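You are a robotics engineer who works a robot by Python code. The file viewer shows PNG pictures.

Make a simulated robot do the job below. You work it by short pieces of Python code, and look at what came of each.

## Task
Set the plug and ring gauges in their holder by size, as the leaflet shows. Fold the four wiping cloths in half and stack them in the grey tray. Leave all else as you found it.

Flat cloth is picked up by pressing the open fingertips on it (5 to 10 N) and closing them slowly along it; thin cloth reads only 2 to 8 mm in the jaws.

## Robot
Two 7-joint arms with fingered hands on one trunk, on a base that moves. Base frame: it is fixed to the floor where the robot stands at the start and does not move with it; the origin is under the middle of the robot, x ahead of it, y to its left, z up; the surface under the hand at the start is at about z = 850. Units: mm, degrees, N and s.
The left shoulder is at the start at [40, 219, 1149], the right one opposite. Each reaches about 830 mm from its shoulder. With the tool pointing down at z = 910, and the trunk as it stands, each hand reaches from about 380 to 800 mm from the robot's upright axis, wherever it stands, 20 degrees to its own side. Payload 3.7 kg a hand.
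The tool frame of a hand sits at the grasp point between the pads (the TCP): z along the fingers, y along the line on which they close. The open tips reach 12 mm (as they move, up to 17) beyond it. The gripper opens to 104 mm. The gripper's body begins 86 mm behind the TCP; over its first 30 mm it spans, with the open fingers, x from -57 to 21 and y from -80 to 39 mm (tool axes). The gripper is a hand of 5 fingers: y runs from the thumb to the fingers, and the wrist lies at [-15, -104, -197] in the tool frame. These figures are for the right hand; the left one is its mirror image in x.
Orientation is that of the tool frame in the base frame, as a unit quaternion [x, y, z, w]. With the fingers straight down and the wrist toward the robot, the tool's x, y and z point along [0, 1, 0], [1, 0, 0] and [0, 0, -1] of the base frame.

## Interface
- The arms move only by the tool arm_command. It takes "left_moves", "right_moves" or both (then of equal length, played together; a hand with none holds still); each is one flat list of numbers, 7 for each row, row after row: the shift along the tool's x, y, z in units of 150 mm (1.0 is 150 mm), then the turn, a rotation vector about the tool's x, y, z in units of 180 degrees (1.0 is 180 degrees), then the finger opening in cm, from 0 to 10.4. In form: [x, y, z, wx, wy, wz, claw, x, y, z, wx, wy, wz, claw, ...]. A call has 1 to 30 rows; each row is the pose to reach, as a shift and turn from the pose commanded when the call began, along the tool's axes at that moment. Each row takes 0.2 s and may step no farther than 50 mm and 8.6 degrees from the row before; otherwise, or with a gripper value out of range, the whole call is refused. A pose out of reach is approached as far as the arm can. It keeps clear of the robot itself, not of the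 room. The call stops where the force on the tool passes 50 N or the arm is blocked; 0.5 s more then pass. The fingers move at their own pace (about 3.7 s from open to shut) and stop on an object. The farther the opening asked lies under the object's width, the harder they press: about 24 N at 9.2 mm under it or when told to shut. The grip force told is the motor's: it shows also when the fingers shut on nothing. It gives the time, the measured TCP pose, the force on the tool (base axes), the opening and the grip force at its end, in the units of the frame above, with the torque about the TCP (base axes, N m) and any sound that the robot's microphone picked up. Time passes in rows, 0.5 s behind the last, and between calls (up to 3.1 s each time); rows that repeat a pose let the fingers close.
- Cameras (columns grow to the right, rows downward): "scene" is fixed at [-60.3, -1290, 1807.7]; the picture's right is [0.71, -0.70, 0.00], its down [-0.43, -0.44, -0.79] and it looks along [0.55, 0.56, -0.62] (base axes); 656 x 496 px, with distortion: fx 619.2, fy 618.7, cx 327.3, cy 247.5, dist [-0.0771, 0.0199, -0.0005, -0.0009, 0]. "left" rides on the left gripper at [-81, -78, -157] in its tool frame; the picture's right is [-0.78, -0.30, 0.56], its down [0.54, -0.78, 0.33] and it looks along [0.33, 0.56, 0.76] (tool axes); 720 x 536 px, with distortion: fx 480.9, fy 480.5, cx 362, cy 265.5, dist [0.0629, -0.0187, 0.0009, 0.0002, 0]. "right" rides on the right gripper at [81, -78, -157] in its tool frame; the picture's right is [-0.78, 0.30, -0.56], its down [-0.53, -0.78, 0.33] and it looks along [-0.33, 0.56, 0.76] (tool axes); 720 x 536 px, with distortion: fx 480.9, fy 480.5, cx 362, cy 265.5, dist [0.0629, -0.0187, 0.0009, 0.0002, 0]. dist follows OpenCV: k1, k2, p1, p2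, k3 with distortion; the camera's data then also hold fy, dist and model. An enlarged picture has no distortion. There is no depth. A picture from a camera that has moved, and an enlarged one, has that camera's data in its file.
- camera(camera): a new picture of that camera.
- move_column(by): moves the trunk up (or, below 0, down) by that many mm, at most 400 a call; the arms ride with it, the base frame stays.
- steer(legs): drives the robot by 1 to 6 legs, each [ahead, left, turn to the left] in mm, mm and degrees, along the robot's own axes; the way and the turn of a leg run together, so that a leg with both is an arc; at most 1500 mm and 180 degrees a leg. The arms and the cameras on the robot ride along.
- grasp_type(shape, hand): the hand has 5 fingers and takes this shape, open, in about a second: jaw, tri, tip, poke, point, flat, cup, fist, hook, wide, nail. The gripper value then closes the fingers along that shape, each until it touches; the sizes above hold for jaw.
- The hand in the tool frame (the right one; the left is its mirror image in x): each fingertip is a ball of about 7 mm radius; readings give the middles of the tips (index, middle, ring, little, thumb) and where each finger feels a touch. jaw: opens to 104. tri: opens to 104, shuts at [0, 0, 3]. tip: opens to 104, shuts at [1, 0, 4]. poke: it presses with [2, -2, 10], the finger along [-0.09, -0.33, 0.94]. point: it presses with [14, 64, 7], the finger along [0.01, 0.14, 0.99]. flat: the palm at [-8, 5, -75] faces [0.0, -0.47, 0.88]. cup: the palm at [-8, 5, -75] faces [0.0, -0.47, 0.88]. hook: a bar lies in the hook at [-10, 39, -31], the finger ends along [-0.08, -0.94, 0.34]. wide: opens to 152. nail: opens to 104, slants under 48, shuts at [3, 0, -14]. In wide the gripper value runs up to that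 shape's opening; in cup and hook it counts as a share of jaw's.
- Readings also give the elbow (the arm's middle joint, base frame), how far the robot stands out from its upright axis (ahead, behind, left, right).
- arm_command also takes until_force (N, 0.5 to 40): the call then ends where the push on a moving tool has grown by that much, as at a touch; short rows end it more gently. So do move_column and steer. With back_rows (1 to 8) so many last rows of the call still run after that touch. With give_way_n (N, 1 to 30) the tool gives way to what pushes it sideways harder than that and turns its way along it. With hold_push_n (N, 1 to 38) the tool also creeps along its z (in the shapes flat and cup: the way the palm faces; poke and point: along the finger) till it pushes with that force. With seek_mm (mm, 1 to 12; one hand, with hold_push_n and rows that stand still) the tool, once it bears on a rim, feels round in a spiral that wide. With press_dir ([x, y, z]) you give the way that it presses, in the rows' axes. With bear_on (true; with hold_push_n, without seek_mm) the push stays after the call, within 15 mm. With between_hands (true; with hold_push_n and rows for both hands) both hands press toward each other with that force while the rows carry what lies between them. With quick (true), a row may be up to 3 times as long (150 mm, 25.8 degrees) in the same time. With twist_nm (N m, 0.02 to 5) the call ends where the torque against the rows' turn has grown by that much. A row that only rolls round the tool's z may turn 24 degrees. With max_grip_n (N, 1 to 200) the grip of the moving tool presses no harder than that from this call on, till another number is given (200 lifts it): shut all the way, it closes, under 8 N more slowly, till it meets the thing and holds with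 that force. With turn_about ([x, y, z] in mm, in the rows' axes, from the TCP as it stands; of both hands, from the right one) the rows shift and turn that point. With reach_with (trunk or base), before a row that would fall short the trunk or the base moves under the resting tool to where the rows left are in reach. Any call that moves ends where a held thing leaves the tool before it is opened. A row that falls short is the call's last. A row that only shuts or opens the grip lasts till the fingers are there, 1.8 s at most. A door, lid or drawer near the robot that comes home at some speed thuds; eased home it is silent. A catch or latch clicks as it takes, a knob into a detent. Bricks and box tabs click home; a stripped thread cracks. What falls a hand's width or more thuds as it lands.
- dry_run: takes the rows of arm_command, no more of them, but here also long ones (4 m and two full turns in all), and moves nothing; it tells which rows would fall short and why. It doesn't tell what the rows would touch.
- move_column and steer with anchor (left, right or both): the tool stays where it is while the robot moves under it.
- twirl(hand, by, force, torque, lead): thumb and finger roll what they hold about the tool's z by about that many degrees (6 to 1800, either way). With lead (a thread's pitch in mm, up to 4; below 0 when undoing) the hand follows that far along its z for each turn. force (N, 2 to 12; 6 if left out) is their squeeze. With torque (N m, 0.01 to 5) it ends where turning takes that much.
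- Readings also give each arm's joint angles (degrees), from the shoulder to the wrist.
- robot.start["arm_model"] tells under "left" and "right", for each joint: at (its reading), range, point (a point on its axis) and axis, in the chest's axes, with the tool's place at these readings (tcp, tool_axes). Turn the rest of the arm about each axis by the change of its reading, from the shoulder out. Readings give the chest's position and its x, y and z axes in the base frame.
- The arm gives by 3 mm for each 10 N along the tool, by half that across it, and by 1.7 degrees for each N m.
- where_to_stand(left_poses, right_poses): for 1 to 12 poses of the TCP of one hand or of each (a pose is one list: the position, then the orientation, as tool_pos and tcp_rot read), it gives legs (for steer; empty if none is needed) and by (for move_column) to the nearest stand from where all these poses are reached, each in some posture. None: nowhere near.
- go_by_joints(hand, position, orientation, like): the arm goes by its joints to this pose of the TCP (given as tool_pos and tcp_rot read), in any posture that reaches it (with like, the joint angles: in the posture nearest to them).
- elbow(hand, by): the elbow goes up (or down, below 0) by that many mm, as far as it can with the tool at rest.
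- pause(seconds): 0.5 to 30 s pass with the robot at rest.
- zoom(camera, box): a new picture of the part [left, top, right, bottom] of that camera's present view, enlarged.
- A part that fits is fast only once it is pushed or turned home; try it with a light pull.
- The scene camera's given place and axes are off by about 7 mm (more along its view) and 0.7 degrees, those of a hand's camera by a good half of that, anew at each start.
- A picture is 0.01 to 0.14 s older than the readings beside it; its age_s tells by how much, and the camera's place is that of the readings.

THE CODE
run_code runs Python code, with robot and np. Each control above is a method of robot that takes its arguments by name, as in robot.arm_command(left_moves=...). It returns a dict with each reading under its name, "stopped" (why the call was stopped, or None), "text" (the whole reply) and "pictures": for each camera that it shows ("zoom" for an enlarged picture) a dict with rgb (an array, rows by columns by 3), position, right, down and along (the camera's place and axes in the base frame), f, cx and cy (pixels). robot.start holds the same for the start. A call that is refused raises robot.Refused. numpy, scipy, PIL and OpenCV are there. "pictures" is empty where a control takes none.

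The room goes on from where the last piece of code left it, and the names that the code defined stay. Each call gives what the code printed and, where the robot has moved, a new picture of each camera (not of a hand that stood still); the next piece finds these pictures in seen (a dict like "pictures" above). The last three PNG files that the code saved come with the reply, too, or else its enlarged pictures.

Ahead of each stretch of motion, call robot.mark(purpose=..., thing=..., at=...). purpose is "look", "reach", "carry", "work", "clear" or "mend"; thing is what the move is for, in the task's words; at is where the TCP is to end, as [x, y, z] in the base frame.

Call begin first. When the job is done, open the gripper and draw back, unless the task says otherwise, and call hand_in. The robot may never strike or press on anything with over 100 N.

Request:
begin()

```text
The code runs in /workdir/runs/start0.
time: 0.0
left_tool_pos: [503.1, -55.0, 1081.4]
left_tcp_rot: [0.707, 0.708, 0.002, -0.001]
left_ft_force: [0.0, 0.0, 0.0]
left_moment: [0.0, 0.0, 0.0]
left_width: 103.6
left_grasp_force: 0.1
left_shape: jaw
left_fingertips: [[-5.7, 58.1, 2.6], [10.8, 58.7, 4.1], [27.9, 59.4, -0.6], [43.4, 57.1, -18.6], [-0.5, -59.4, 1.2]]
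left_joint angles: [92.0, 5.3, -67.8, 90.4, 53.6, -105.4, 72.9]
left_elbow: [356.9, 230.0, 1168.2]
right_tool_pos: [342.1, -487.8, 1052.7]
right_tcp_rot: [0.71, 0.705, -0.001, -0.001]
right_ft_force: [0.0, 0.0, 0.0]
right_moment: [0.0, 0.0, 0.0]
right_width: 103.6
right_grasp_force: 0.1
right_shape: jaw
right_fingertips: [[5.6, 57.7, 2.3], [-10.7, 59.0, 4.5], [-27.9, 58.3, 0.3], [-42.9, 56.8, -19.3], [-0.6, -59.5, 2.3]]
right_joint angles: [7.4, 60.6, 44.5, 116.1, 70.7, -110.5, 4.7]
right_elbow: [73.0, -501.9, 1008.9]
trunk travel left (down, up): [-386.0, 85.0]
robot x, y, heading: [-0.9, 1.2, -0.1]
stands out: [580.0, 350.0, 290.0, 570.0]
chest position: [1.7, -2.7, 1148.5]
chest axes: [[1.0, 0.0, -0.0015], [0.0, 1.0, 0.0023], [0.0015, -0.0023, 1.0]]
at 0 s; pictures: scene, right, left
```

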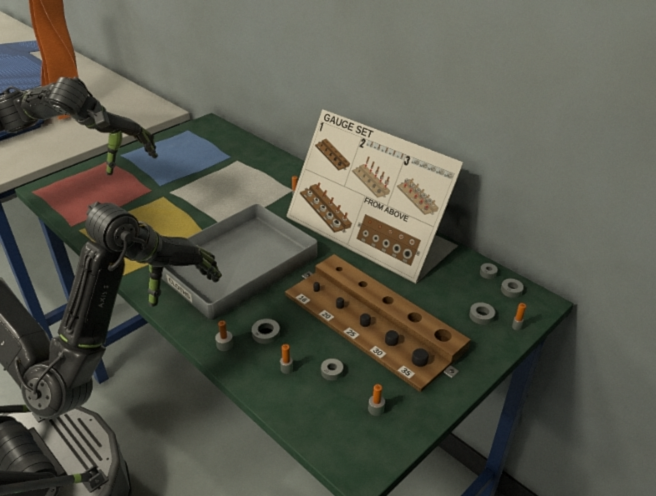

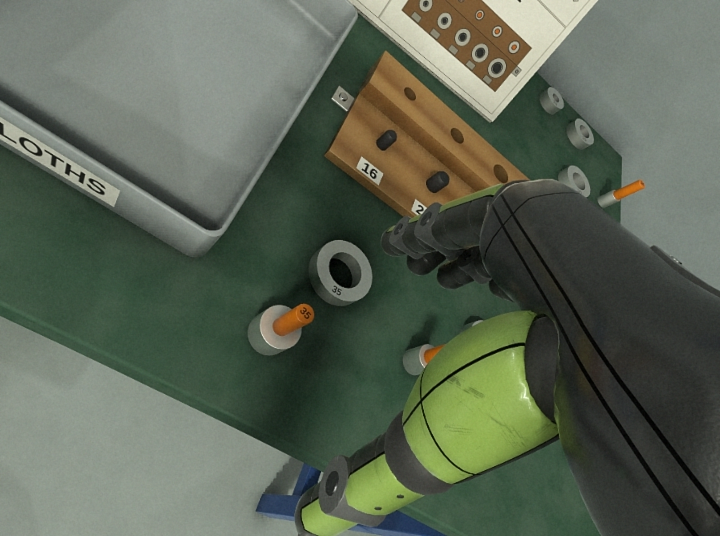

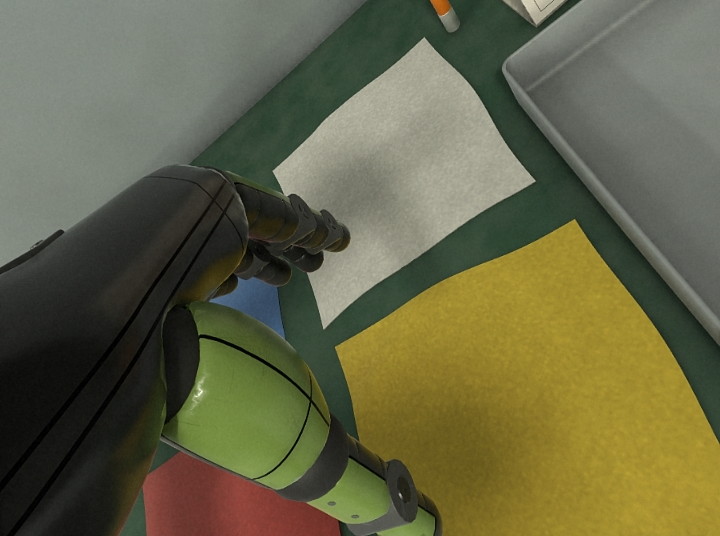

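```python
import numpy as np, cv2, json
from PIL import Image
print(robot.start.keys())
for k,v in robot.start['pictures'].items():
    print(k,{a:b for a,b in v.items() if a!='rgb'})
print(robot.start['arm_model'])
z=robot.zoom(camera='scene',box=[280,100,480,290])
print(z['text'])
print({a:b for a,b in z['pictures']['zoom'].items() if a!='rgb'}, z['pictures']['zoom']['rgb'].shape)
```

```text
dict_keys(['stopped', 'text', 'time', 'left_tool_pos', 'left_tcp_rot', 'left_ft_force', 'left_moment', 'left_width', 'left_grasp_force', 'left_shape', 'left_fingertips', 'left_joint angles', 'left_elbow', 'right_tool_pos', 'right_tcp_rot', 'right_ft_force', 'right_moment', 'right_width', 'right_grasp_force', 'right_shape', 'right_fingertips', 'right_joint angles', 'right_elbow', 'trunk travel left (down, up)', 'robot x, y, heading', 'stands out', 'chest position', 'chest axes', 'pictures', 'arm_model'])
scene {'position': array([  -60.3, -1290. ,  1807.7]), 'right': array([ 0.7134, -0.7008,  0.    ]), 'down': array([-0.4323, -0.44  , -0.7871]), 'along': array([ 0.5516,  0.5615, -0.6168]), 'f': 619.2, 'cx': 327.3, 'cy': 247.5, 'fy': 618.7, 'dist': array([-0.0771,  0.0199, -0.0005, -0.0009,  0.    ]), 'model': 'radial', 'age_s': 0.09}
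right {'position': array([ 265.2, -406. , 1209.6]), 'right': array([ 0.291 , -0.7792,  0.5551]), 'down': array([-0.7823, -0.5278, -0.3309]), 'along': array([ 0.5508, -0.338 , -0.7631]), 'f': 480.9, 'cx': 362.0, 'cy': 265.5, 'fy': 480.5, 'dist': array([ 0.0629, -0.0187,  0.0009,  0.0002,  0.    ]), 'model': 'radial', 'age_s': 0.039}
left {'position': array([ 425.3, -137. , 1237.9]), 'right': array([-0.2949, -0.7735, -0.5611]), 'down': array([-0.7763,  0.5363, -0.3313]), 'along': array([ 0.5572,  0.3379, -0.7586]), 'f': 480.9, 'cx': 362.0, 'cy': 265.5, 'fy': 480.5, 'dist': array([ 0.0629, -0.0187,  0.0009,  0.0002,  0.    ]), 'model': 'radial', 'age_s': 0.02}
{'left': {'at': [91.98, 5.35, -67.8, 90.41, 53.58, -105.38, 72.94], 'range': [[-66.0, 170.0], [-23.0, 147.0], [-147.0, 147.0], [2.0, 144.0], [-164.0, 164.0], [-115.0, 115.0], [-172.0, 172.0]], 'point': [[38.3, 153.3, 0.3], [38.3, 221.8, 0.1], [133.0, 230.7, 3.5], [355.3, 233.0, 19.1], [381.4, 148.3, 55.7], [394.4, -35.2, 131.9], [427.7, -35.1, 88.1]], 'axis': [[0.0, -1.0, 0.0023], [-0.036, 0.0023, 0.9993], [-0.995, -0.0933, -0.0356], [0.0685, -0.3784, -0.9231], [-0.0654, 0.9216, -0.3826], [-0.7604, -0.2943, -0.5789], [-0.6056, -0.0004, 0.7957]], 'slides': [False, False, False, False, False, False, False], 'tcp': [499.8, -50.1, -64.8], 'tool_axes': [[-0.001, 1.0, -0.0003], [1.0, 0.001, 0.0048], [0.0048, -0.0003, -1.0]]}, 'right': {'at': [7.44, 60.58, 44.5, 116.11, 70.67, -110.53, 4.72], 'range': [[-66.0, 170.0], [-23.0, 147.0], [-147.0, 147.0], [2.0, 144.0], [-164.0, 164.0], [-115.0, 115.0], [-172.0, 172.0]], 'point': [[38.3, -148.0, 1.0], [38.3, -216.5, 1.1], [44.4, -299.5, -45.0], [71.2, -500.0, -138.7], [128.0, -511.5, -62.4], [234.5, -496.4, 105.1], [267.6, -496.8, 61.2]], 'axis': [[0.0, -1.0, 0.0023], [-0.9914, -0.0003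, -0.1309], [0.0643, -0.8721, -0.485], [-0.7762, -0.3491, 0.5249], [0.5348, 0.0761, 0.8415], [0.058, -0.9969, 0.0533], [0.6019, -0.0077, -0.7986]], 'slides': [False, False, False, False, False, False, False], 'tcp': [339.1, -482.9, -92.1], 'tool_axes': [[0.0078, 1.0, -0.0038], [1.0, -0.0078, 0.0001], [0.0001, -0.0038, -1.0]]}}
2.62 times; it has an f, cx and cy of its own
{'position': array([  -60.3, -1290. ,  1807.7]), 'right': array([ 0.7134, -0.7008,  0.    ]), 'down': array([-0.4323, -0.44  , -0.7871]), 'along': array([ 0.5516,  0.5615, -0.6168]), 'f': 1619.5, 'cx': 188.4, 'cy': 389.6, 'age_s': 0.09} (502, 656, 3)
at 0 s; pictures: 002_zoom.png
```

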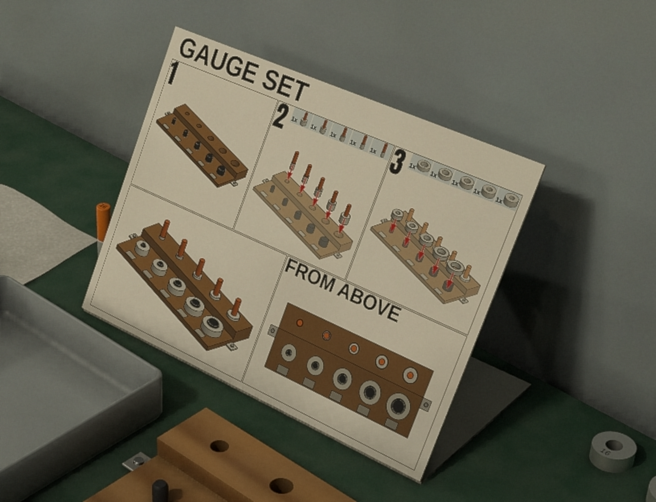

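```python
def Z(cam,box,name=None):
    z=robot.zoom(camera=cam,box=box)['pictures']['zoom']
    if name: Image.fromarray(z['rgb']).save(name)
    return z
z1=Z('scene',[345,130,455,220],'a.png')
z2=Z('scene',[295,170,385,245],'b.png')
z3=Z('scene',[350,190,440,280],'c.png')
```

```text
at 0 s; pictures: a.png, b.png, c.png
```

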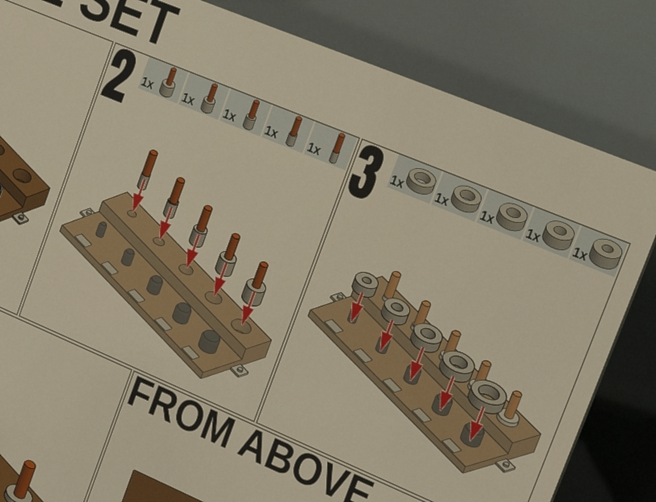

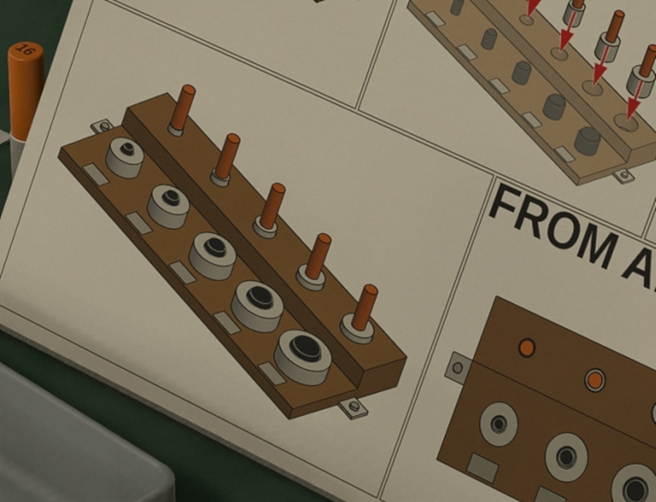

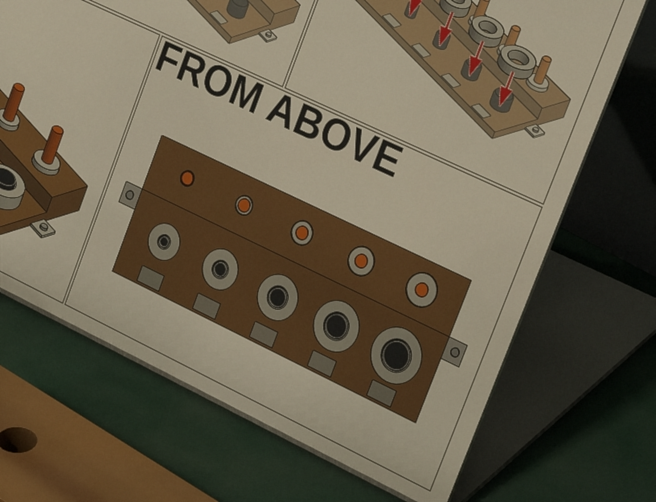

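```python
z4=Z('scene',[275,245,480,400],'a.png')
z5=Z('scene',[200,300,400,430],'b.png')
z6=Z('scene',[450,250,560,340],'c.png')
```

```text
at 0 s; pictures: a.png, b.png, c.png
```

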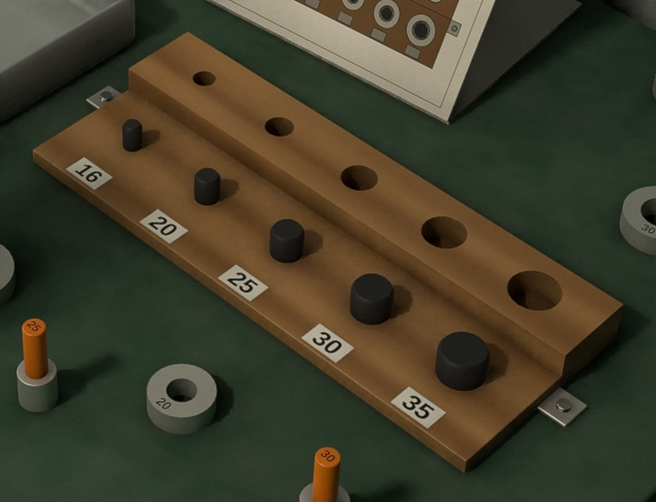

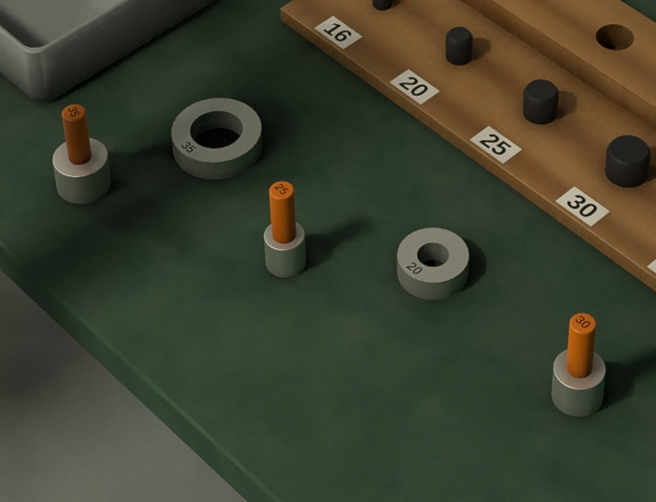

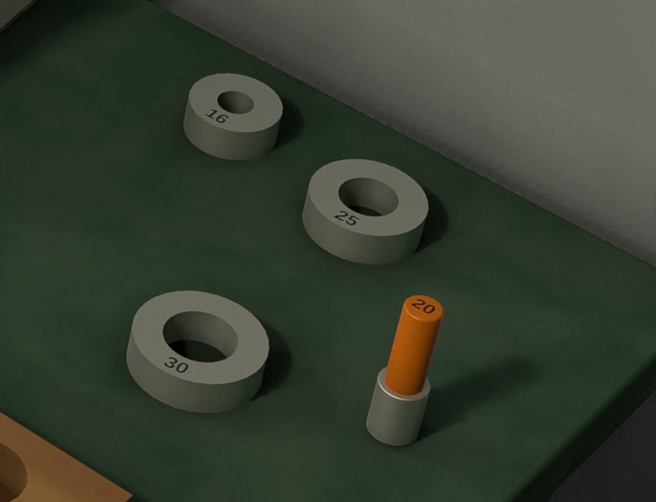

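```python
z7=Z('scene',[10,100,320,330],'a.png')
z8=Z('scene',[150,190,330,330],'b.png')
z9=Z('scene',[250,150,330,220],'c.png')
```

```text
at 0 s; pictures: a.png, b.png, c.png
```

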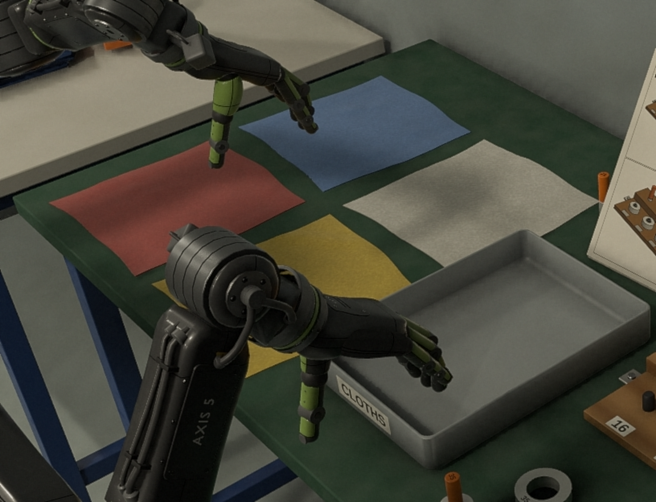

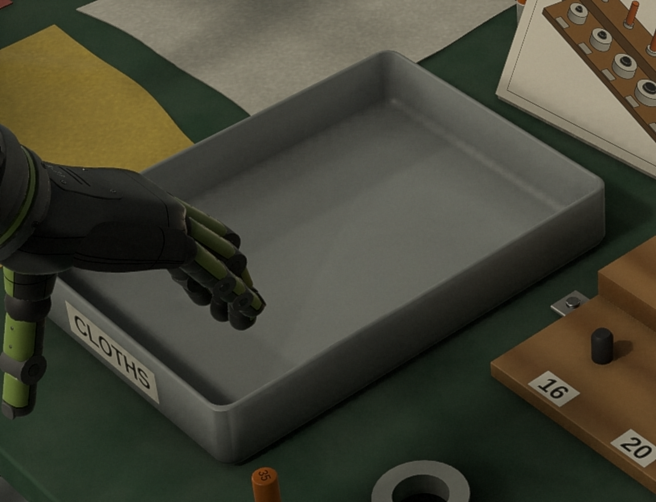

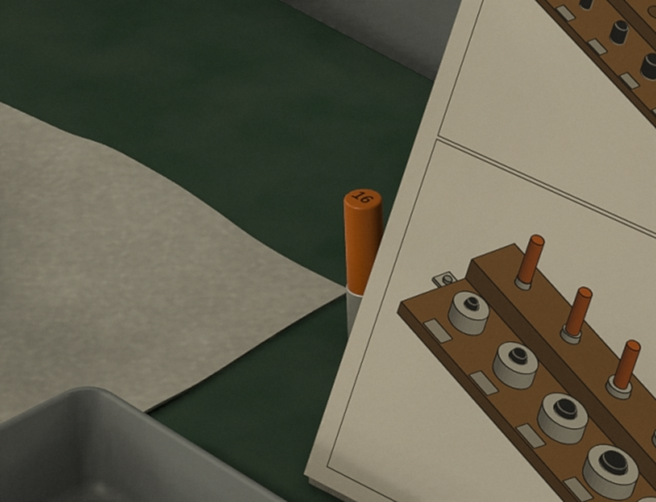

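```python
from scipy.spatial.transform import Rotation as Rot
def ray(p,u,v):
    f=p['f']; fy=p.get('fy',f)
    if 'dist' in p and p['dist'] is not None:
        K=np.array([[f,0,p['cx']],[0,fy,p['cy']],[0,0,1]])
        xy=cv2.undistortPoints(np.array([[[u,v]]],float),K,np.array(p['dist'],float))[0,0]
    else: xy=np.array([(u-p['cx'])/f,(v-p['cy'])/fy])
    d=np.array(p['right'])*xy[0]+np.array(p['down'])*xy[1]+np.array(p['along'])
    return np.array(p['position'],float),d/np.linalg.norm(d)
def hit(p,u,v,z=850):
    o,d=ray(p,u,v); return o+d*(z-o[2])/d[2]
def proj(p,X):
    X=np.atleast_2d(np.array(X,float))-np.array(p['position'])
    c=np.stack([X@np.array(p['right']),X@np.array(p['down']),X@np.array(p['along'])],1)
    f=p['f']; fy=p.get('fy',f)
    K=np.array([[f,0,p['cx']],[0,fy,p['cy']],[0,0,1]])
    d=np.array(p['dist'],float) if 'dist' in p else np.zeros(5)
    return cv2.projectPoints(c,np.zeros(3),np.zeros(3),K,d)[0][:,0]
def tri(rays):
    A=np.zeros((3,3));b=np.zeros(3)
    for o,d in rays:
        M=np.eye(3)-np.outer(d,d);A+=M;b+=M@o
    X=np.linalg.solve(A,b)
    return X,[round(float(np.linalg.norm(np.cross(X-o,d))),1) for o,d in rays]
np.set_printoptions(precision=1,suppress=True)
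S0=robot.start['pictures']['scene'];R0=robot.start['pictures']['right'];L0=robot.start['pictures']['left']
print('table corners',hit(S0,577,305),hit(S0,212,113),hit(S0,15,190),hit(S0,375,496))
for n,(u,v) in dict(red1=(50,203),red2=(135,276),red3=(305,201),red4=(215,138),blue1=(239,127),blue2=(323,191),blue3=(471,131),blue4=(381,76),wh1=(343,205),wh2=(484,139),wh3=(600,203),ye1=(331,214),ye2=(152,284)).items():
    print(n,hit(z7,u,v))
for n,(u,v) in dict(wh_a=(424,37),wh_b=(535,182),wh_c=(324,329),wh_d=(273,171),ye_a=(576,219),ye_b=(335,347),plug16=(452,24)).items():
    print(n,hit(L0,u,v))
print('tri wh3',tri([ray(z7,600,203),ray(L0,424,37)]))
print('tri wh1',tri([ray(z7,343,205),ray(L0,324,329)]))
print('tri ye1',tri([ray(z7,331,214),ray(L0,335,347)]))
print('plug35 top',tri([ray(z5,74,112),ray(R0,305,313)]))
print('ring35 top',tri([ray(z5,217,129),ray(R0,343,270)]))
print('hole16',tri([ray(z4,204,78),ray(R0,410,94)]))
print('hole20',tri([ray(z4,279,126),ray(R0,457,135)]))
print('hole25',tri([ray(z4,359,177),ray(R0,501,173)]))
print('corner',tri([ray(z4,33,152),ray(R0,325,155)]))
print('corner',tri([ray(z4,189,32),ray(R0,386,51)]))
```

```text
table corners [1052.1 -966.6  850. ] [1043.4  408.7  850. ] [338.8 410.5 850. ] [ 380.5 -955.3  850. ]
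red1 [370.2 363.3 850. ]
red2 [374.3 121.5 850. ]
red3 [622.4 122.6 850. ]
red4 [620.  365.2 850. ]
blue1 [662.  369.7 850. ]
blue2 [654.  127.4 850. ]
blue3 [902.8 116.3 850. ]
blue4 [907.8 357.6 850. ]
wh1 [654.   77.5 850. ]
wh2 [902.1  84.  850. ]
wh3 [ 908.2 -165.2  850. ]
ye1 [630.   69.8 850. ]
ye2 [381.6  90.4 850. ]
wh_a [ 933.9 -144.1  850. ]
wh_b [ 677.4 -150.   850. ]
wh_c [669.9 103.3 850. ]
wh_d [927.2 109.7 850. ]
ye_a [ 625.3 -158.4  850. ]
ye_b [644.4  96.8 850. ]
plug16 [ 918.5 -176.   850. ]
tri wh3 (array([ 929.5, -145.5,  841.8]), [9.3, 9.3])
tri wh1 (array([680.9, 119.3, 822.7]), [5.3, 5.3])
tri ye1 (array([657. , 114.9, 819.4]), [4.1, 4.1])
plug35 top (array([ 412. , -506.7,  917.6]), [1.8, 1.8])
ring35 top (array([ 494.1, -541. ,  868.4]), [1.1, 1.1])
hole16 (array([ 725.7, -529.3,  890.3]), [1.5, 1.5])
hole20 (array([ 726.4, -603. ,  889.8]), [1.5, 1.5])
hole25 (array([ 726.3, -677.8,  890.2]), [1.3, 1.3])
corner (array([ 601.2, -480.6,  863.3]), [0.1, 0.1])
corner (array([ 755.6, -483.8,  890.3]), [1.6, 1.6])
at 0 s; pictures: none, as the robot has not moved
```

```python
r1=Z('right',[310,40,530,220],'a.png')
r2=Z('right',[235,225,465,400],'b.png')
r3=Z('right',[510,70,670,220],'c.png')
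```

```text
at 0 s; pictures: a.png, b.png, c.png
```

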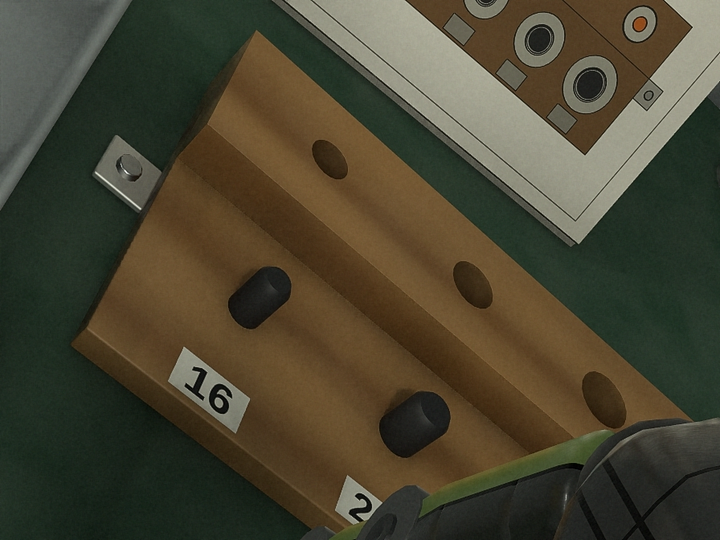

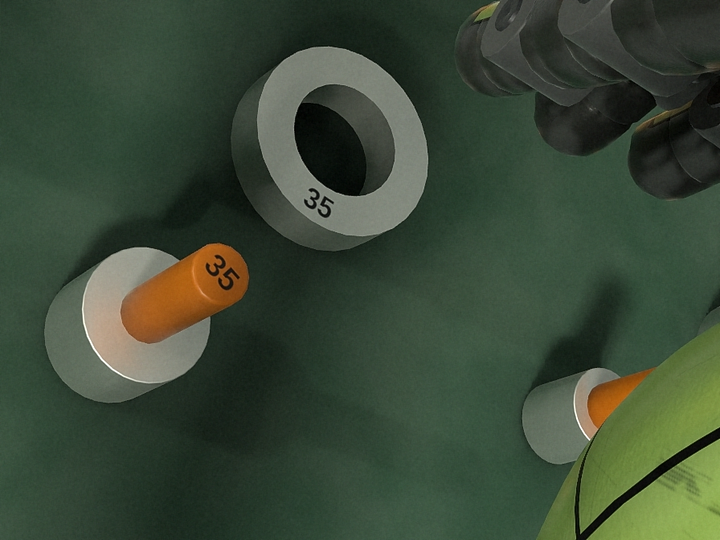

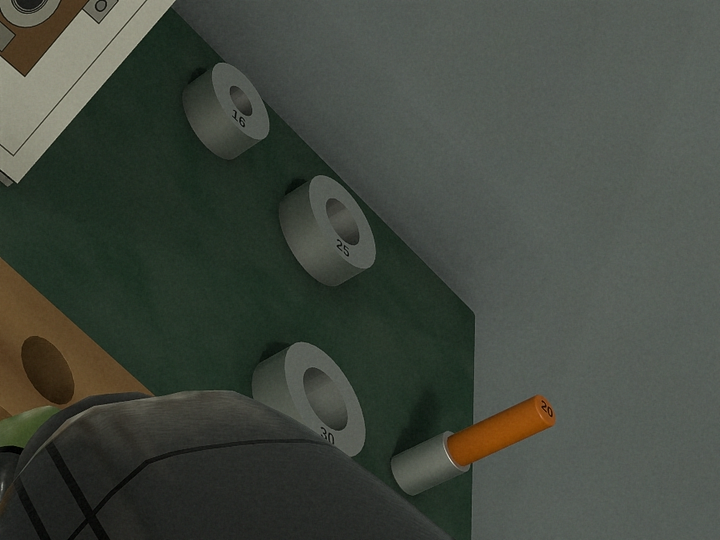

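```python
l1=Z('left',[390,0,590,150],'a.png')
l2=Z('left',[250,130,600,390],'b.png')
r4=Z('right',[0,0,380,285],'c.png')
```

```text
at 0 s; pictures: a.png, b.png, c.png
```

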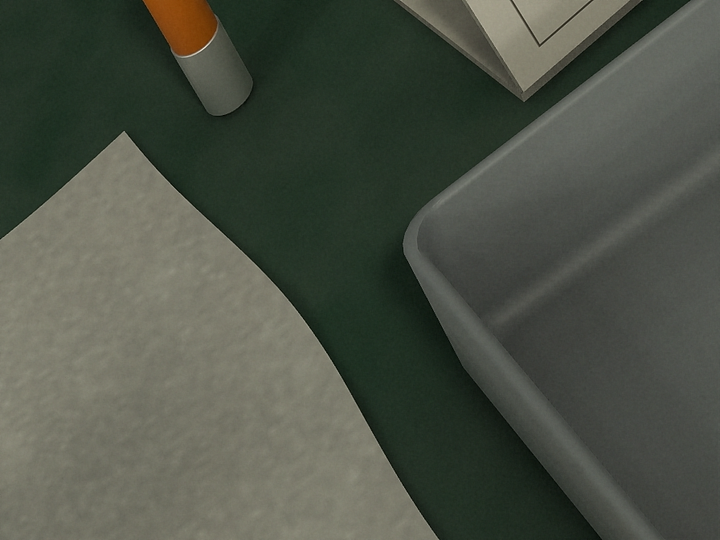

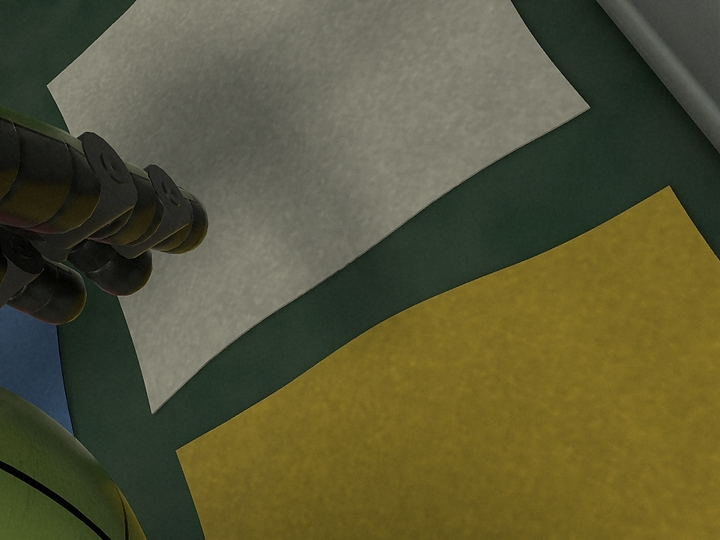

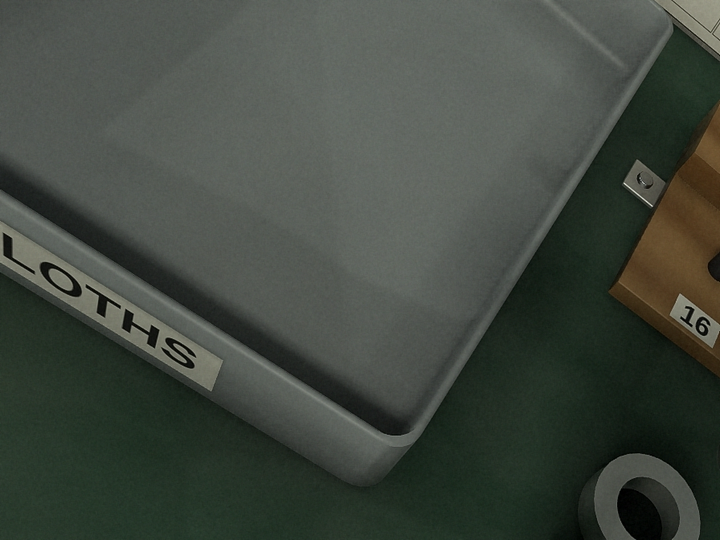

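```python
from scipy.optimize import least_squares
def adj(p,e):
    # e: 3 shift in cam axes (mm), 3 rot in cam axes (deg)
    M=np.array([p['right'],p['down'],p['along']]).T
    U,_,Vt=np.linalg.svd(M);M=U@Vt
    M2=M@Rot.from_rotvec(np.radians(e[3:])).as_matrix()
    q=dict(p);q['position']=np.array(p['position'])+M@np.array(e[:3]);q['right'],q['down'],q['along']=M2.T
    return q
OBS={ # name: list of (cam,pic,u,v)
'h16':[('s',z4,204,78),('r',r1,330,159)],
'h20':[('s',z4,279,126),('r',r1,473,284)],
'h25':[('s',z4,359,177),('r',r1,604,399)],
'cBL':[('s',z4,189,32),('r',r1,257,30)],
'cML':[('s',z4,129,68),('r',r1,209,125)],
'cFL':[('s',z4,33,151),('r',r1,87,329)],
'T_cFLb':[('s',z4,34,163),('r',r1,72,345)],
'screw':[('s',z4,106,96),('r',r1,130,165)],
'r16':[('s',z6,235,102),('r',r3,240,100)],
'r25':[('s',z6,368,197),('r',r3,342,221)],
'r30':[('s',z6,200,336),('r',r3,325,398)],
'p20':[('s',z6,423,308),('r',r3,546,410)],
'p35':[('s',z5,74,111),('r',r2,222,273)],
'r35':[('s',z5,217,129),('r',r2,344,140)],
'T_wh3':[('s',z9,346,289),('l',l1,124,131)],
'T_wh1':[('s',z8,76,9),('l',l2,152,413)],
'T_ye1':[('s',z8,55,25),('l',l2,176,451)],
'T_wh2':[('s',z7,484,139),('l',l2,48,86)],
'leafL':[('s',z9,305,476),('l',l1,524,93)],
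}
def bundle(OBS,verbose=True,zt=(850,2)):
    names=list(OBS)
    X0=[tri([ray(p,u,v) for c,p,u,v in OBS[n]])[0] for n in names]
    def res(x):
        E={'s':x[0:6],'r':x[6:12],'l':x[12:18]};zT=x[18]
        r=list(x[0:3]/np.array([5,5,8]))+list(x[3:6]/0.5)+list(x[6:9]/3.5)+list(x[9:12]/0.35)+list(x[12:15]/3.5)+list(x[15:18]/0.35)+[(zT-zt[0])/zt[1]]
        for i,n in enumerate(names):
            X=x[19+3*i:22+3*i]
            for c,p,u,v in OBS[n]:
                r+=list((proj(adj(p,E[c]),X)[0]-[u,v])/1.2)
            if n.startswith('T_'): r.append((X[2]-zT-(1.5 if n[2] in 'wy' else 0))/1.0)
        return np.array(r)
    s=least_squares(res,np.r_[np.zeros(18),850,np.ravel(X0)])
    x=s.x
    if verbose:
        print('cost',s.cost,len(s.fun)-len(x)); print(np.round(x[:18].reshape(3,6),2).tolist(),x[18])
        for i,n in enumerate(names): print(n,x[19+3*i:22+3*i])
    return {'s':x[0:6],'r':x[6:12],'l':x[12:18]},{n:x[19+3*i:22+3*i] for i,n in enumerate(names)}
E,P=bundle(OBS)
```

```text
cost 8.642173206567456 24
[[1.31, 2.08, -9.36, 0.35, 0.02, 0.36], [-3.98, -3.88, -1.13, 0.24, -0.47, -0.19], [4.8, -0.59, 1.21, 0.05, 0.31, 0.08]] 851.0398706507755
h16 [ 737.2 -520.   883.6]
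h20 [ 737.1 -595.4  883.3]
h25 [ 737.2 -671.   882.8]
cBL [ 768.8 -473.1  883.2]
cML [ 705.3 -473.   883.9]
cFL [ 609.7 -472.2  862.9]
T_cFLb [ 610.6 -472.5  851.5]
screw [ 693.7 -459.9  857.3]
r16 [1006.2 -759.6  867.3]
r25 [ 993.1 -833.9  867. ]
r30 [ 872.4 -832.   866.8]
p20 [ 896.6 -907.8  916.2]
p35 [ 415.4 -498.9  916.8]
r35 [ 498.6 -534.   866.3]
T_wh3 [ 922.5 -150.8  852.7]
T_wh1 [665.   93.5 852.6]
T_ye1 [639.8  86.7 852.2]
T_wh2 [915.7  97.9 852.5]
leafL [ 821.8 -239.   854. ]
at 0 s; pictures: none, as the robot has not moved
```

```python
def sh(p,u,v,z=851,c='s'): return hit(adj(p,E[c]),u,v,z)
for n,(u,v) in dict(h16=(204,78),h20=(279,126),h25=(359,177),h30=(444,232),h35=(535,290)).items(): print(n,sh(z4,u,v,883))
for n,(u,v) in dict(BR=(624,306),MR=(565,357)).items(): print(n,sh(z4,u,v,883))
print('FR',sh(z4,467,460,863))
print('peg16 top',tri([ray(adj(z4,E['s']),132,124),ray(adj(r1,E['r']),276,282)]))
print('peg20 top',tri([ray(adj(z4,E['s']),207,175),ray(adj(r1,E['r']),433,410)]))
for n,(u,v) in dict(g16=(132,124),g20=(207,175),g25=(287,229),g30=(372,286),g35=(463,347)).items(): print(n,sh(z4,u,v,883))
for n,(u,v) in dict(p35=(74,111),p25=(282,188),p30=(583,322)).items(): print(n,sh(z5,u,v,916.5))
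print('r20',sh(z5,433,254,867))
print('p16',sh(z9,363,197,916.5), sh(l1,231,94,851,'l'))
for n,(u,v) in dict(red1=(50,203),red2=(135,276),red3=(305,201),red4=(215,138),blue1=(239,127),blue2=(323,191),blue3=(471,131),blue4=(381,76),wh1=(343,205),wh2=(484,139),wh3=(600,203),ye1=(331,214),ye2=(152,284)).items():
    print(n,sh(z7,u,v,852))
print('wh4',sh(l2,590,107,852,'l'),'ye4',sh(l2,669,186,852,'l'))
print('tray near right top',tri([ray(adj(z8,E['s']),225,409),ray(adj(r4,E['r']),408,442)]))
print('tray far right top',tri([ray(adj(z8,E['s']),603,184),ray(adj(r4,E['r']),672,22)]))
print('tray far left top',tri([ray(adj(z8,E['s']),388,51),ray(adj(l1,E['l']),408,240)]))
print('tray bottom near right',sh(z8,232,463),sh(r4,360,486,851,'r'))
print('table corners',sh(S0,577,305),sh(S0,212,113),sh(S0,15,190),sh(S0,375,496))
print('leaflet R bottom',sh(z4,448,121,852),sh(r1,579,244,852,'r'))
zl=Z('scene',[280,100,480,290])
print('leaflet back foot',sh(zl,529,383))
for n,(u,v) in dict(TL=(175,27),TR=(545,165)).items():
    o,d=ray(adj(zl,E['s']),u,v); y=-239 if n=='TL' else -600
    print(n,o+d*(y-o[1])/d[1])
```

```text
h16 [ 738.2 -519.1  883. ]
h20 [ 737.7 -595.   883. ]
h25 [ 737.4 -670.9  883. ]
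h30 [ 736.4 -747.2  883. ]
h35 [ 736.1 -823.2  883. ]
BR [ 765.2 -872.4  883. ]
MR [ 702.5 -871.7  883. ]
FR [ 608.7 -870.2  863. ]
peg16 top (array([ 663.9, -519.2,  883.2]), [0.4, 0.4])
peg20 top (array([ 663.9, -594.7,  883. ]), [0.1, 0.1])
g16 [ 664.6 -518.7  883. ]
g20 [ 664.  -594.6  883. ]
g25 [ 663.8 -670.4  883. ]
g30 [ 663.8 -745.7  883. ]
g35 [ 663.8 -821.1  883. ]
p35 [ 415.8 -498.6  916.5]
p25 [ 464.7 -640.1  916.5]
p30 [ 516.5 -835.9  916.5]
r20 [ 523.1 -710.3  867. ]
p16 [ 906.  -182.6  916.5] [ 904.6 -182.3  851. ]
red1 [379.9 388.2 852. ]
red2 [382.2 139.7 852. ]
red3 [633.9 140.2 852. ]
red4 [633.9 389.5 852. ]
blue1 [676.7 394.  852. ]
blue2 [666.1 144.9 852. ]
blue3 [918.6 132.9 852. ]
blue4 [926.6 381.  852. ]
wh1 [665.6  93.8 852. ]
wh2 [917.4  99.7 852. ]
wh3 [ 920.6 -155.3  852. ]
ye1 [641.1  86.  852. ]
ye2 [389.4 107.8 852. ]
wh4 [ 672.5 -156.7  852. ] ye4 [ 621.3 -162.9  852. ]
tray near right top (array([ 441.4, -422.3,  900.7]), [0.2, 0.2])
tray far right top (array([ 757.6, -423.7,  901.7]), [0.4, 0.4])
tray far left top (array([ 761.8, -187.7,  897.7]), [0.5, 0.5])
tray bottom near right [ 442.7 -417.7  851. ] [ 440.5 -418.9  851. ]
table corners [1056.9 -968.8  851. ] [1066.4  435.1  851. ] [348.8 438.7 851. ] [ 380.5 -954.8  851. ]
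leaflet R bottom [ 857.4 -656.6  852. ] [ 860.3 -663.1  852. ]
leaflet back foot [1046.6 -639.   851. ]
TL [ 959.7 -239.  1121.4]
TR [1081.  -600.  1063.4]
at 0 s; pictures: 018_zoom.png
```

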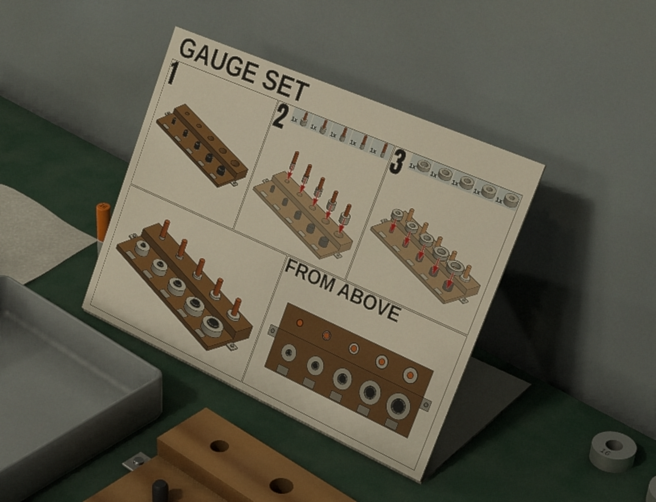

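```python
za=Z('scene',[0,240,260,496],'a.png')
zb=Z('right',[180,380,480,536],'b.png')
zc=Z('scene',[380,300,656,496],'c.png')
```

```text
at 0 s; pictures: a.png, b.png, c.png
```

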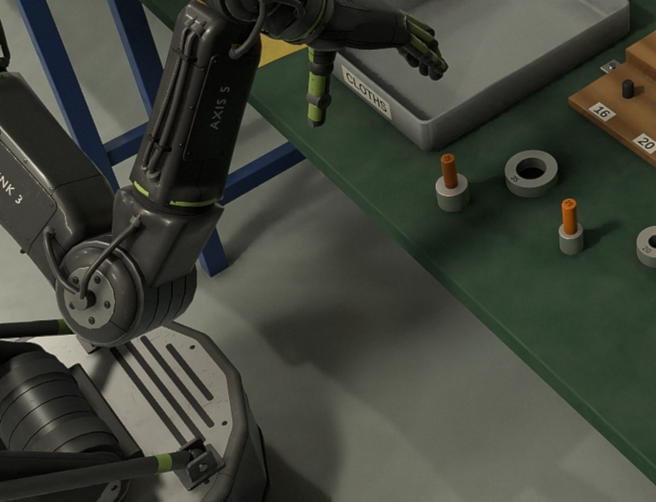

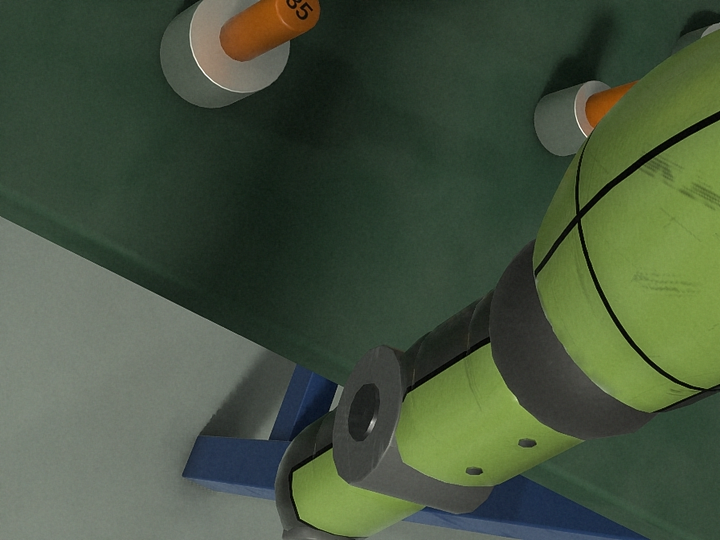

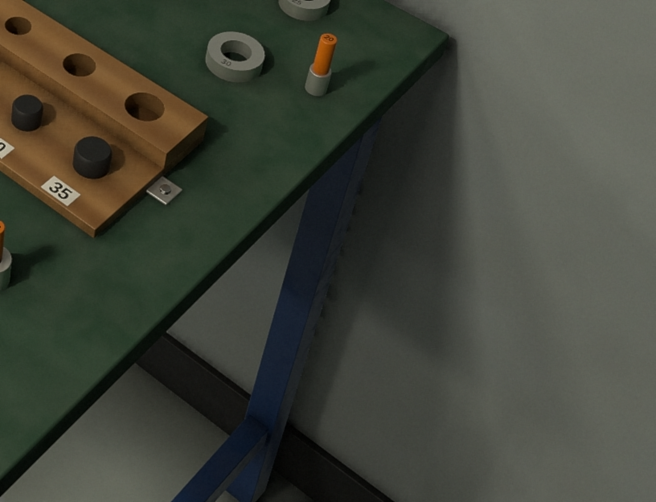

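```python
print('right leg foot',sh(zb,185,475,0,'r'),sh(zb,198,437,0,'r'))
print('left leg foot',sh(za,212,277,0),sh(za,229,266,0))
for z in (200,250,300): print('base front',z,sh(za,250,420,z),sh(za,215,345,z),sh(za,245,470,z))
print('table front edge',sh(za,300,143),sh(za,656,470),sh(zb,0,200,851,'r'))
print('wall foot',sh(zc,330,502,0),sh(zc,140,372,0))
AM=robot.start['arm_model']
def fk_chest(hand,q,pts=False):
    m=AM[hand];R=np.eye(3);t=np.zeros(3);PP=[]
    for i in range(7):
        a=np.array(m['axis'][i]);a=a/np.linalg.norm(a);p=np.array(m['point'][i])
        PP.append(R@p+t)
        Ri=Rot.from_rotvec(a*np.radians(q[i]-m['at'][i])).as_matrix()
        t=R@(p-Ri@p)+t;R=R@Ri
    T=np.array(m['tool_axes']).T
    out=(R@np.array(m['tcp'])+t,R@T)
    return out+(np.array(PP),) if pts else out
def ik(hand,pos,Rm,chest,yaw=0,q0=None,w=0.02,margin=3):
    Rc=Rot.from_euler('z',yaw,degrees=True).as_matrix()
    p=Rc.T@(np.array(pos)-chest);Rr=Rc.T@Rm
    rg=np.array(AM[hand]['range']);q0=np.array(AM[hand]['at'] if q0 is None else q0,float)
    q0=np.clip(q0,rg[:,0]+margin+.1,rg[:,1]-margin-.1)
    def res(q):
        a,b=fk_chest(hand,q)
        return np.r_[a-p,200*Rot.from_matrix(b@Rr.T).as_rotvec(),w*(q-q0)]
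    s=least_squares(res,q0,bounds=(rg[:,0]+margin,rg[:,1]-margin))
    return s.x,np.linalg.norm(s.fun[:6])
R_DOWN=np.array([[0,1,0],[1,0,0],[0,0,-1.]]).T
def Rz(a): return Rot.from_euler('z',a,degrees=True).as_matrix()
def Rd(yaw=0,pitch=0,roll=0):
    # yaw about base z; pitch>0: fingers point forward (toward tool +y); roll about tool y
    return Rz(yaw)@R_DOWN@Rot.from_euler('x',-pitch,degrees=True).as_matrix()@Rot.from_euler('y',roll,degrees=True).as_matrix()
def quat(R): return Rot.from_matrix(R).as_quat().tolist()
def pose(p,R): return list(map(float,p))+quat(R)
G=dict(p16=(905,-182.5),p20=(897,-908),p25=(464.7,-640),p30=(516.5,-836),p35=(415.5,-498.8),r16=(1006,-759.6),r20=(523,-710.3),r25=(993,-834),r30=(872.4,-832),r35=(498.6,-534))
HOLE={16:(737.2,-519.8),20:(737.1,-595.3),25:(737,-670.9),30:(736.8,-746.6),35:(736.6,-822.3)}
PEG={16:(664,-519.2),20:(664,-594.7),25:(663.8,-670.4),30:(663.7,-746),35:(663.6,-821.6)}
def w2s(**k):
    r=robot.where_to_stand(**k); print(r['text'])
w2s(right_poses=[pose([*G[n],905],Rd(0)) for n in('p35','p25','p30')]+[pose([*HOLE[n],920],Rd(0)) for n in(35,25,30)])
w2s(right_poses=[pose([*G[n],862],Rd(0)) for n in('r16','r25','r30')]+[pose([*PEG[n],890],Rd(0)) for n in(16,25,30)])
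w2s(left_poses=[pose([*G['p16'],905],Rd(0)),pose([*HOLE[16],930],Rd(0))])
```

```text
right leg foot [ 378.3 -893.     0. ] [ 413.7 -890.9    0. ]
left leg foot [380.2 379.9   0. ] [417.7 381.4   0. ]
base front 200 [ 233.4 -105.5  200. ] [264.2  60.9 200. ] [ 184.8 -176.3  200. ]
base front 250 [ 224.2 -142.5  250. ] [254.   18.8 250. ] [ 177. -211.  250.]
base front 300 [ 214.9 -179.4  300. ] [243.7 -23.4 300. ] [ 169.2 -245.8  300. ]
table front edge [ 342.8 -297.9  851. ] [ 343.4 -887.6  851. ] [ 345.5 -460.9  851. ]
wall foot [1077.9 -997.3    0. ] [1058.6 -693.5    0. ]
legs: [[150.0, -450.0, 0.0]]
by: -200.0
legs: [[300.0, -525.0, 0.0]]
by: 0.0
legs: [[300.0, -375.0, 0.0]]
by: 0.0
at 0 s; pictures: scene
```

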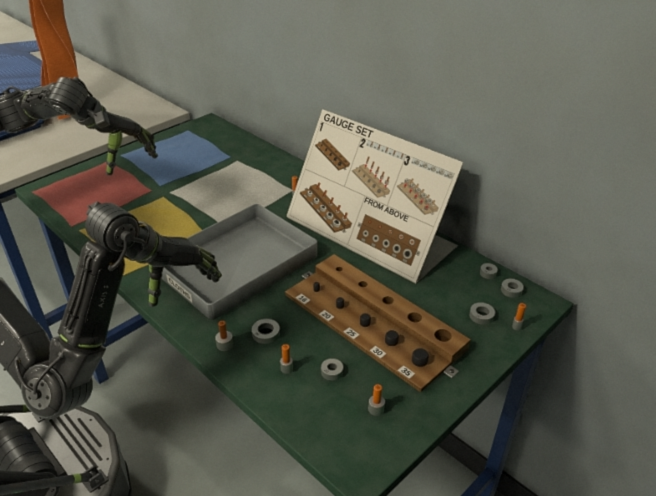

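```python
def circ(c,r,n=60):
    a=np.linspace(0,2*np.pi,n); return np.array(c)+np.stack([r*np.cos(a),r*np.sin(a),0*a],1)
def overlay(p,curves,name,scale=2,gain=1.4):
    im=np.clip(p['rgb'].astype(float)*gain,0,255).astype(np.uint8)
    im=cv2.resize(im,None,fx=scale,fy=scale,interpolation=cv2.INTER_CUBIC)
    for c in curves:
        uv=(proj(p,c)+0.5)*scale-0.5
        if len(uv)==1: cv2.drawMarker(im,tuple(int(round(a)) for a in uv[0]),(255,0,255),cv2.MARKER_CROSS,12,1)
        else: cv2.polylines(im,[np.round(uv*16).astype(np.int32)],False,(0,255,255),1,cv2.LINE_AA,4)
    Image.fromarray(im).save(name)
zd=adj(Z('scene',[370,300,470,375]),E['s'])
overlay(zd,[circ([*HOLE[35],883],18.5),circ([*HOLE[30],883],16),circ([*PEG[35],863],16.5),circ([*PEG[30],863],14),circ([*PEG[35],883],15),circ([*PEG[30],883],12.5)],'a.png')
r2a=adj(r2,E['r'])
overlay(r2a,[circ([*G['p35'],851],17.5),circ([*G['p35'],877],17.5),circ([*G['p35'],877],7.5),circ([*G['p35'],917],7.5),circ([*G['r35'],851],29),circ([*G['r35'],867],29),circ([*G['r35'],867],17.5),circ([*G['p25'],851],12.5),circ([*G['p25'],877],12.5)],'b.png')
z6a=adj(z6,E['s'])
overlay(z6a,[circ([*G['r16'],867],20),circ([*G['r16'],851],20),circ([*G['r25'],867],24.5),circ([*G['r25'],851],24.5),circ([*G['r30'],867],27),circ([*G['r30'],851],27),circ([*G['r30'],867],15),circ([*G['p20'],851],10),circ([*G['p20'],877],10),circ([*G['p20'],917],7.5)],'c.png')
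```

```text
at 0 s; pictures: a.png, b.png, c.png
```

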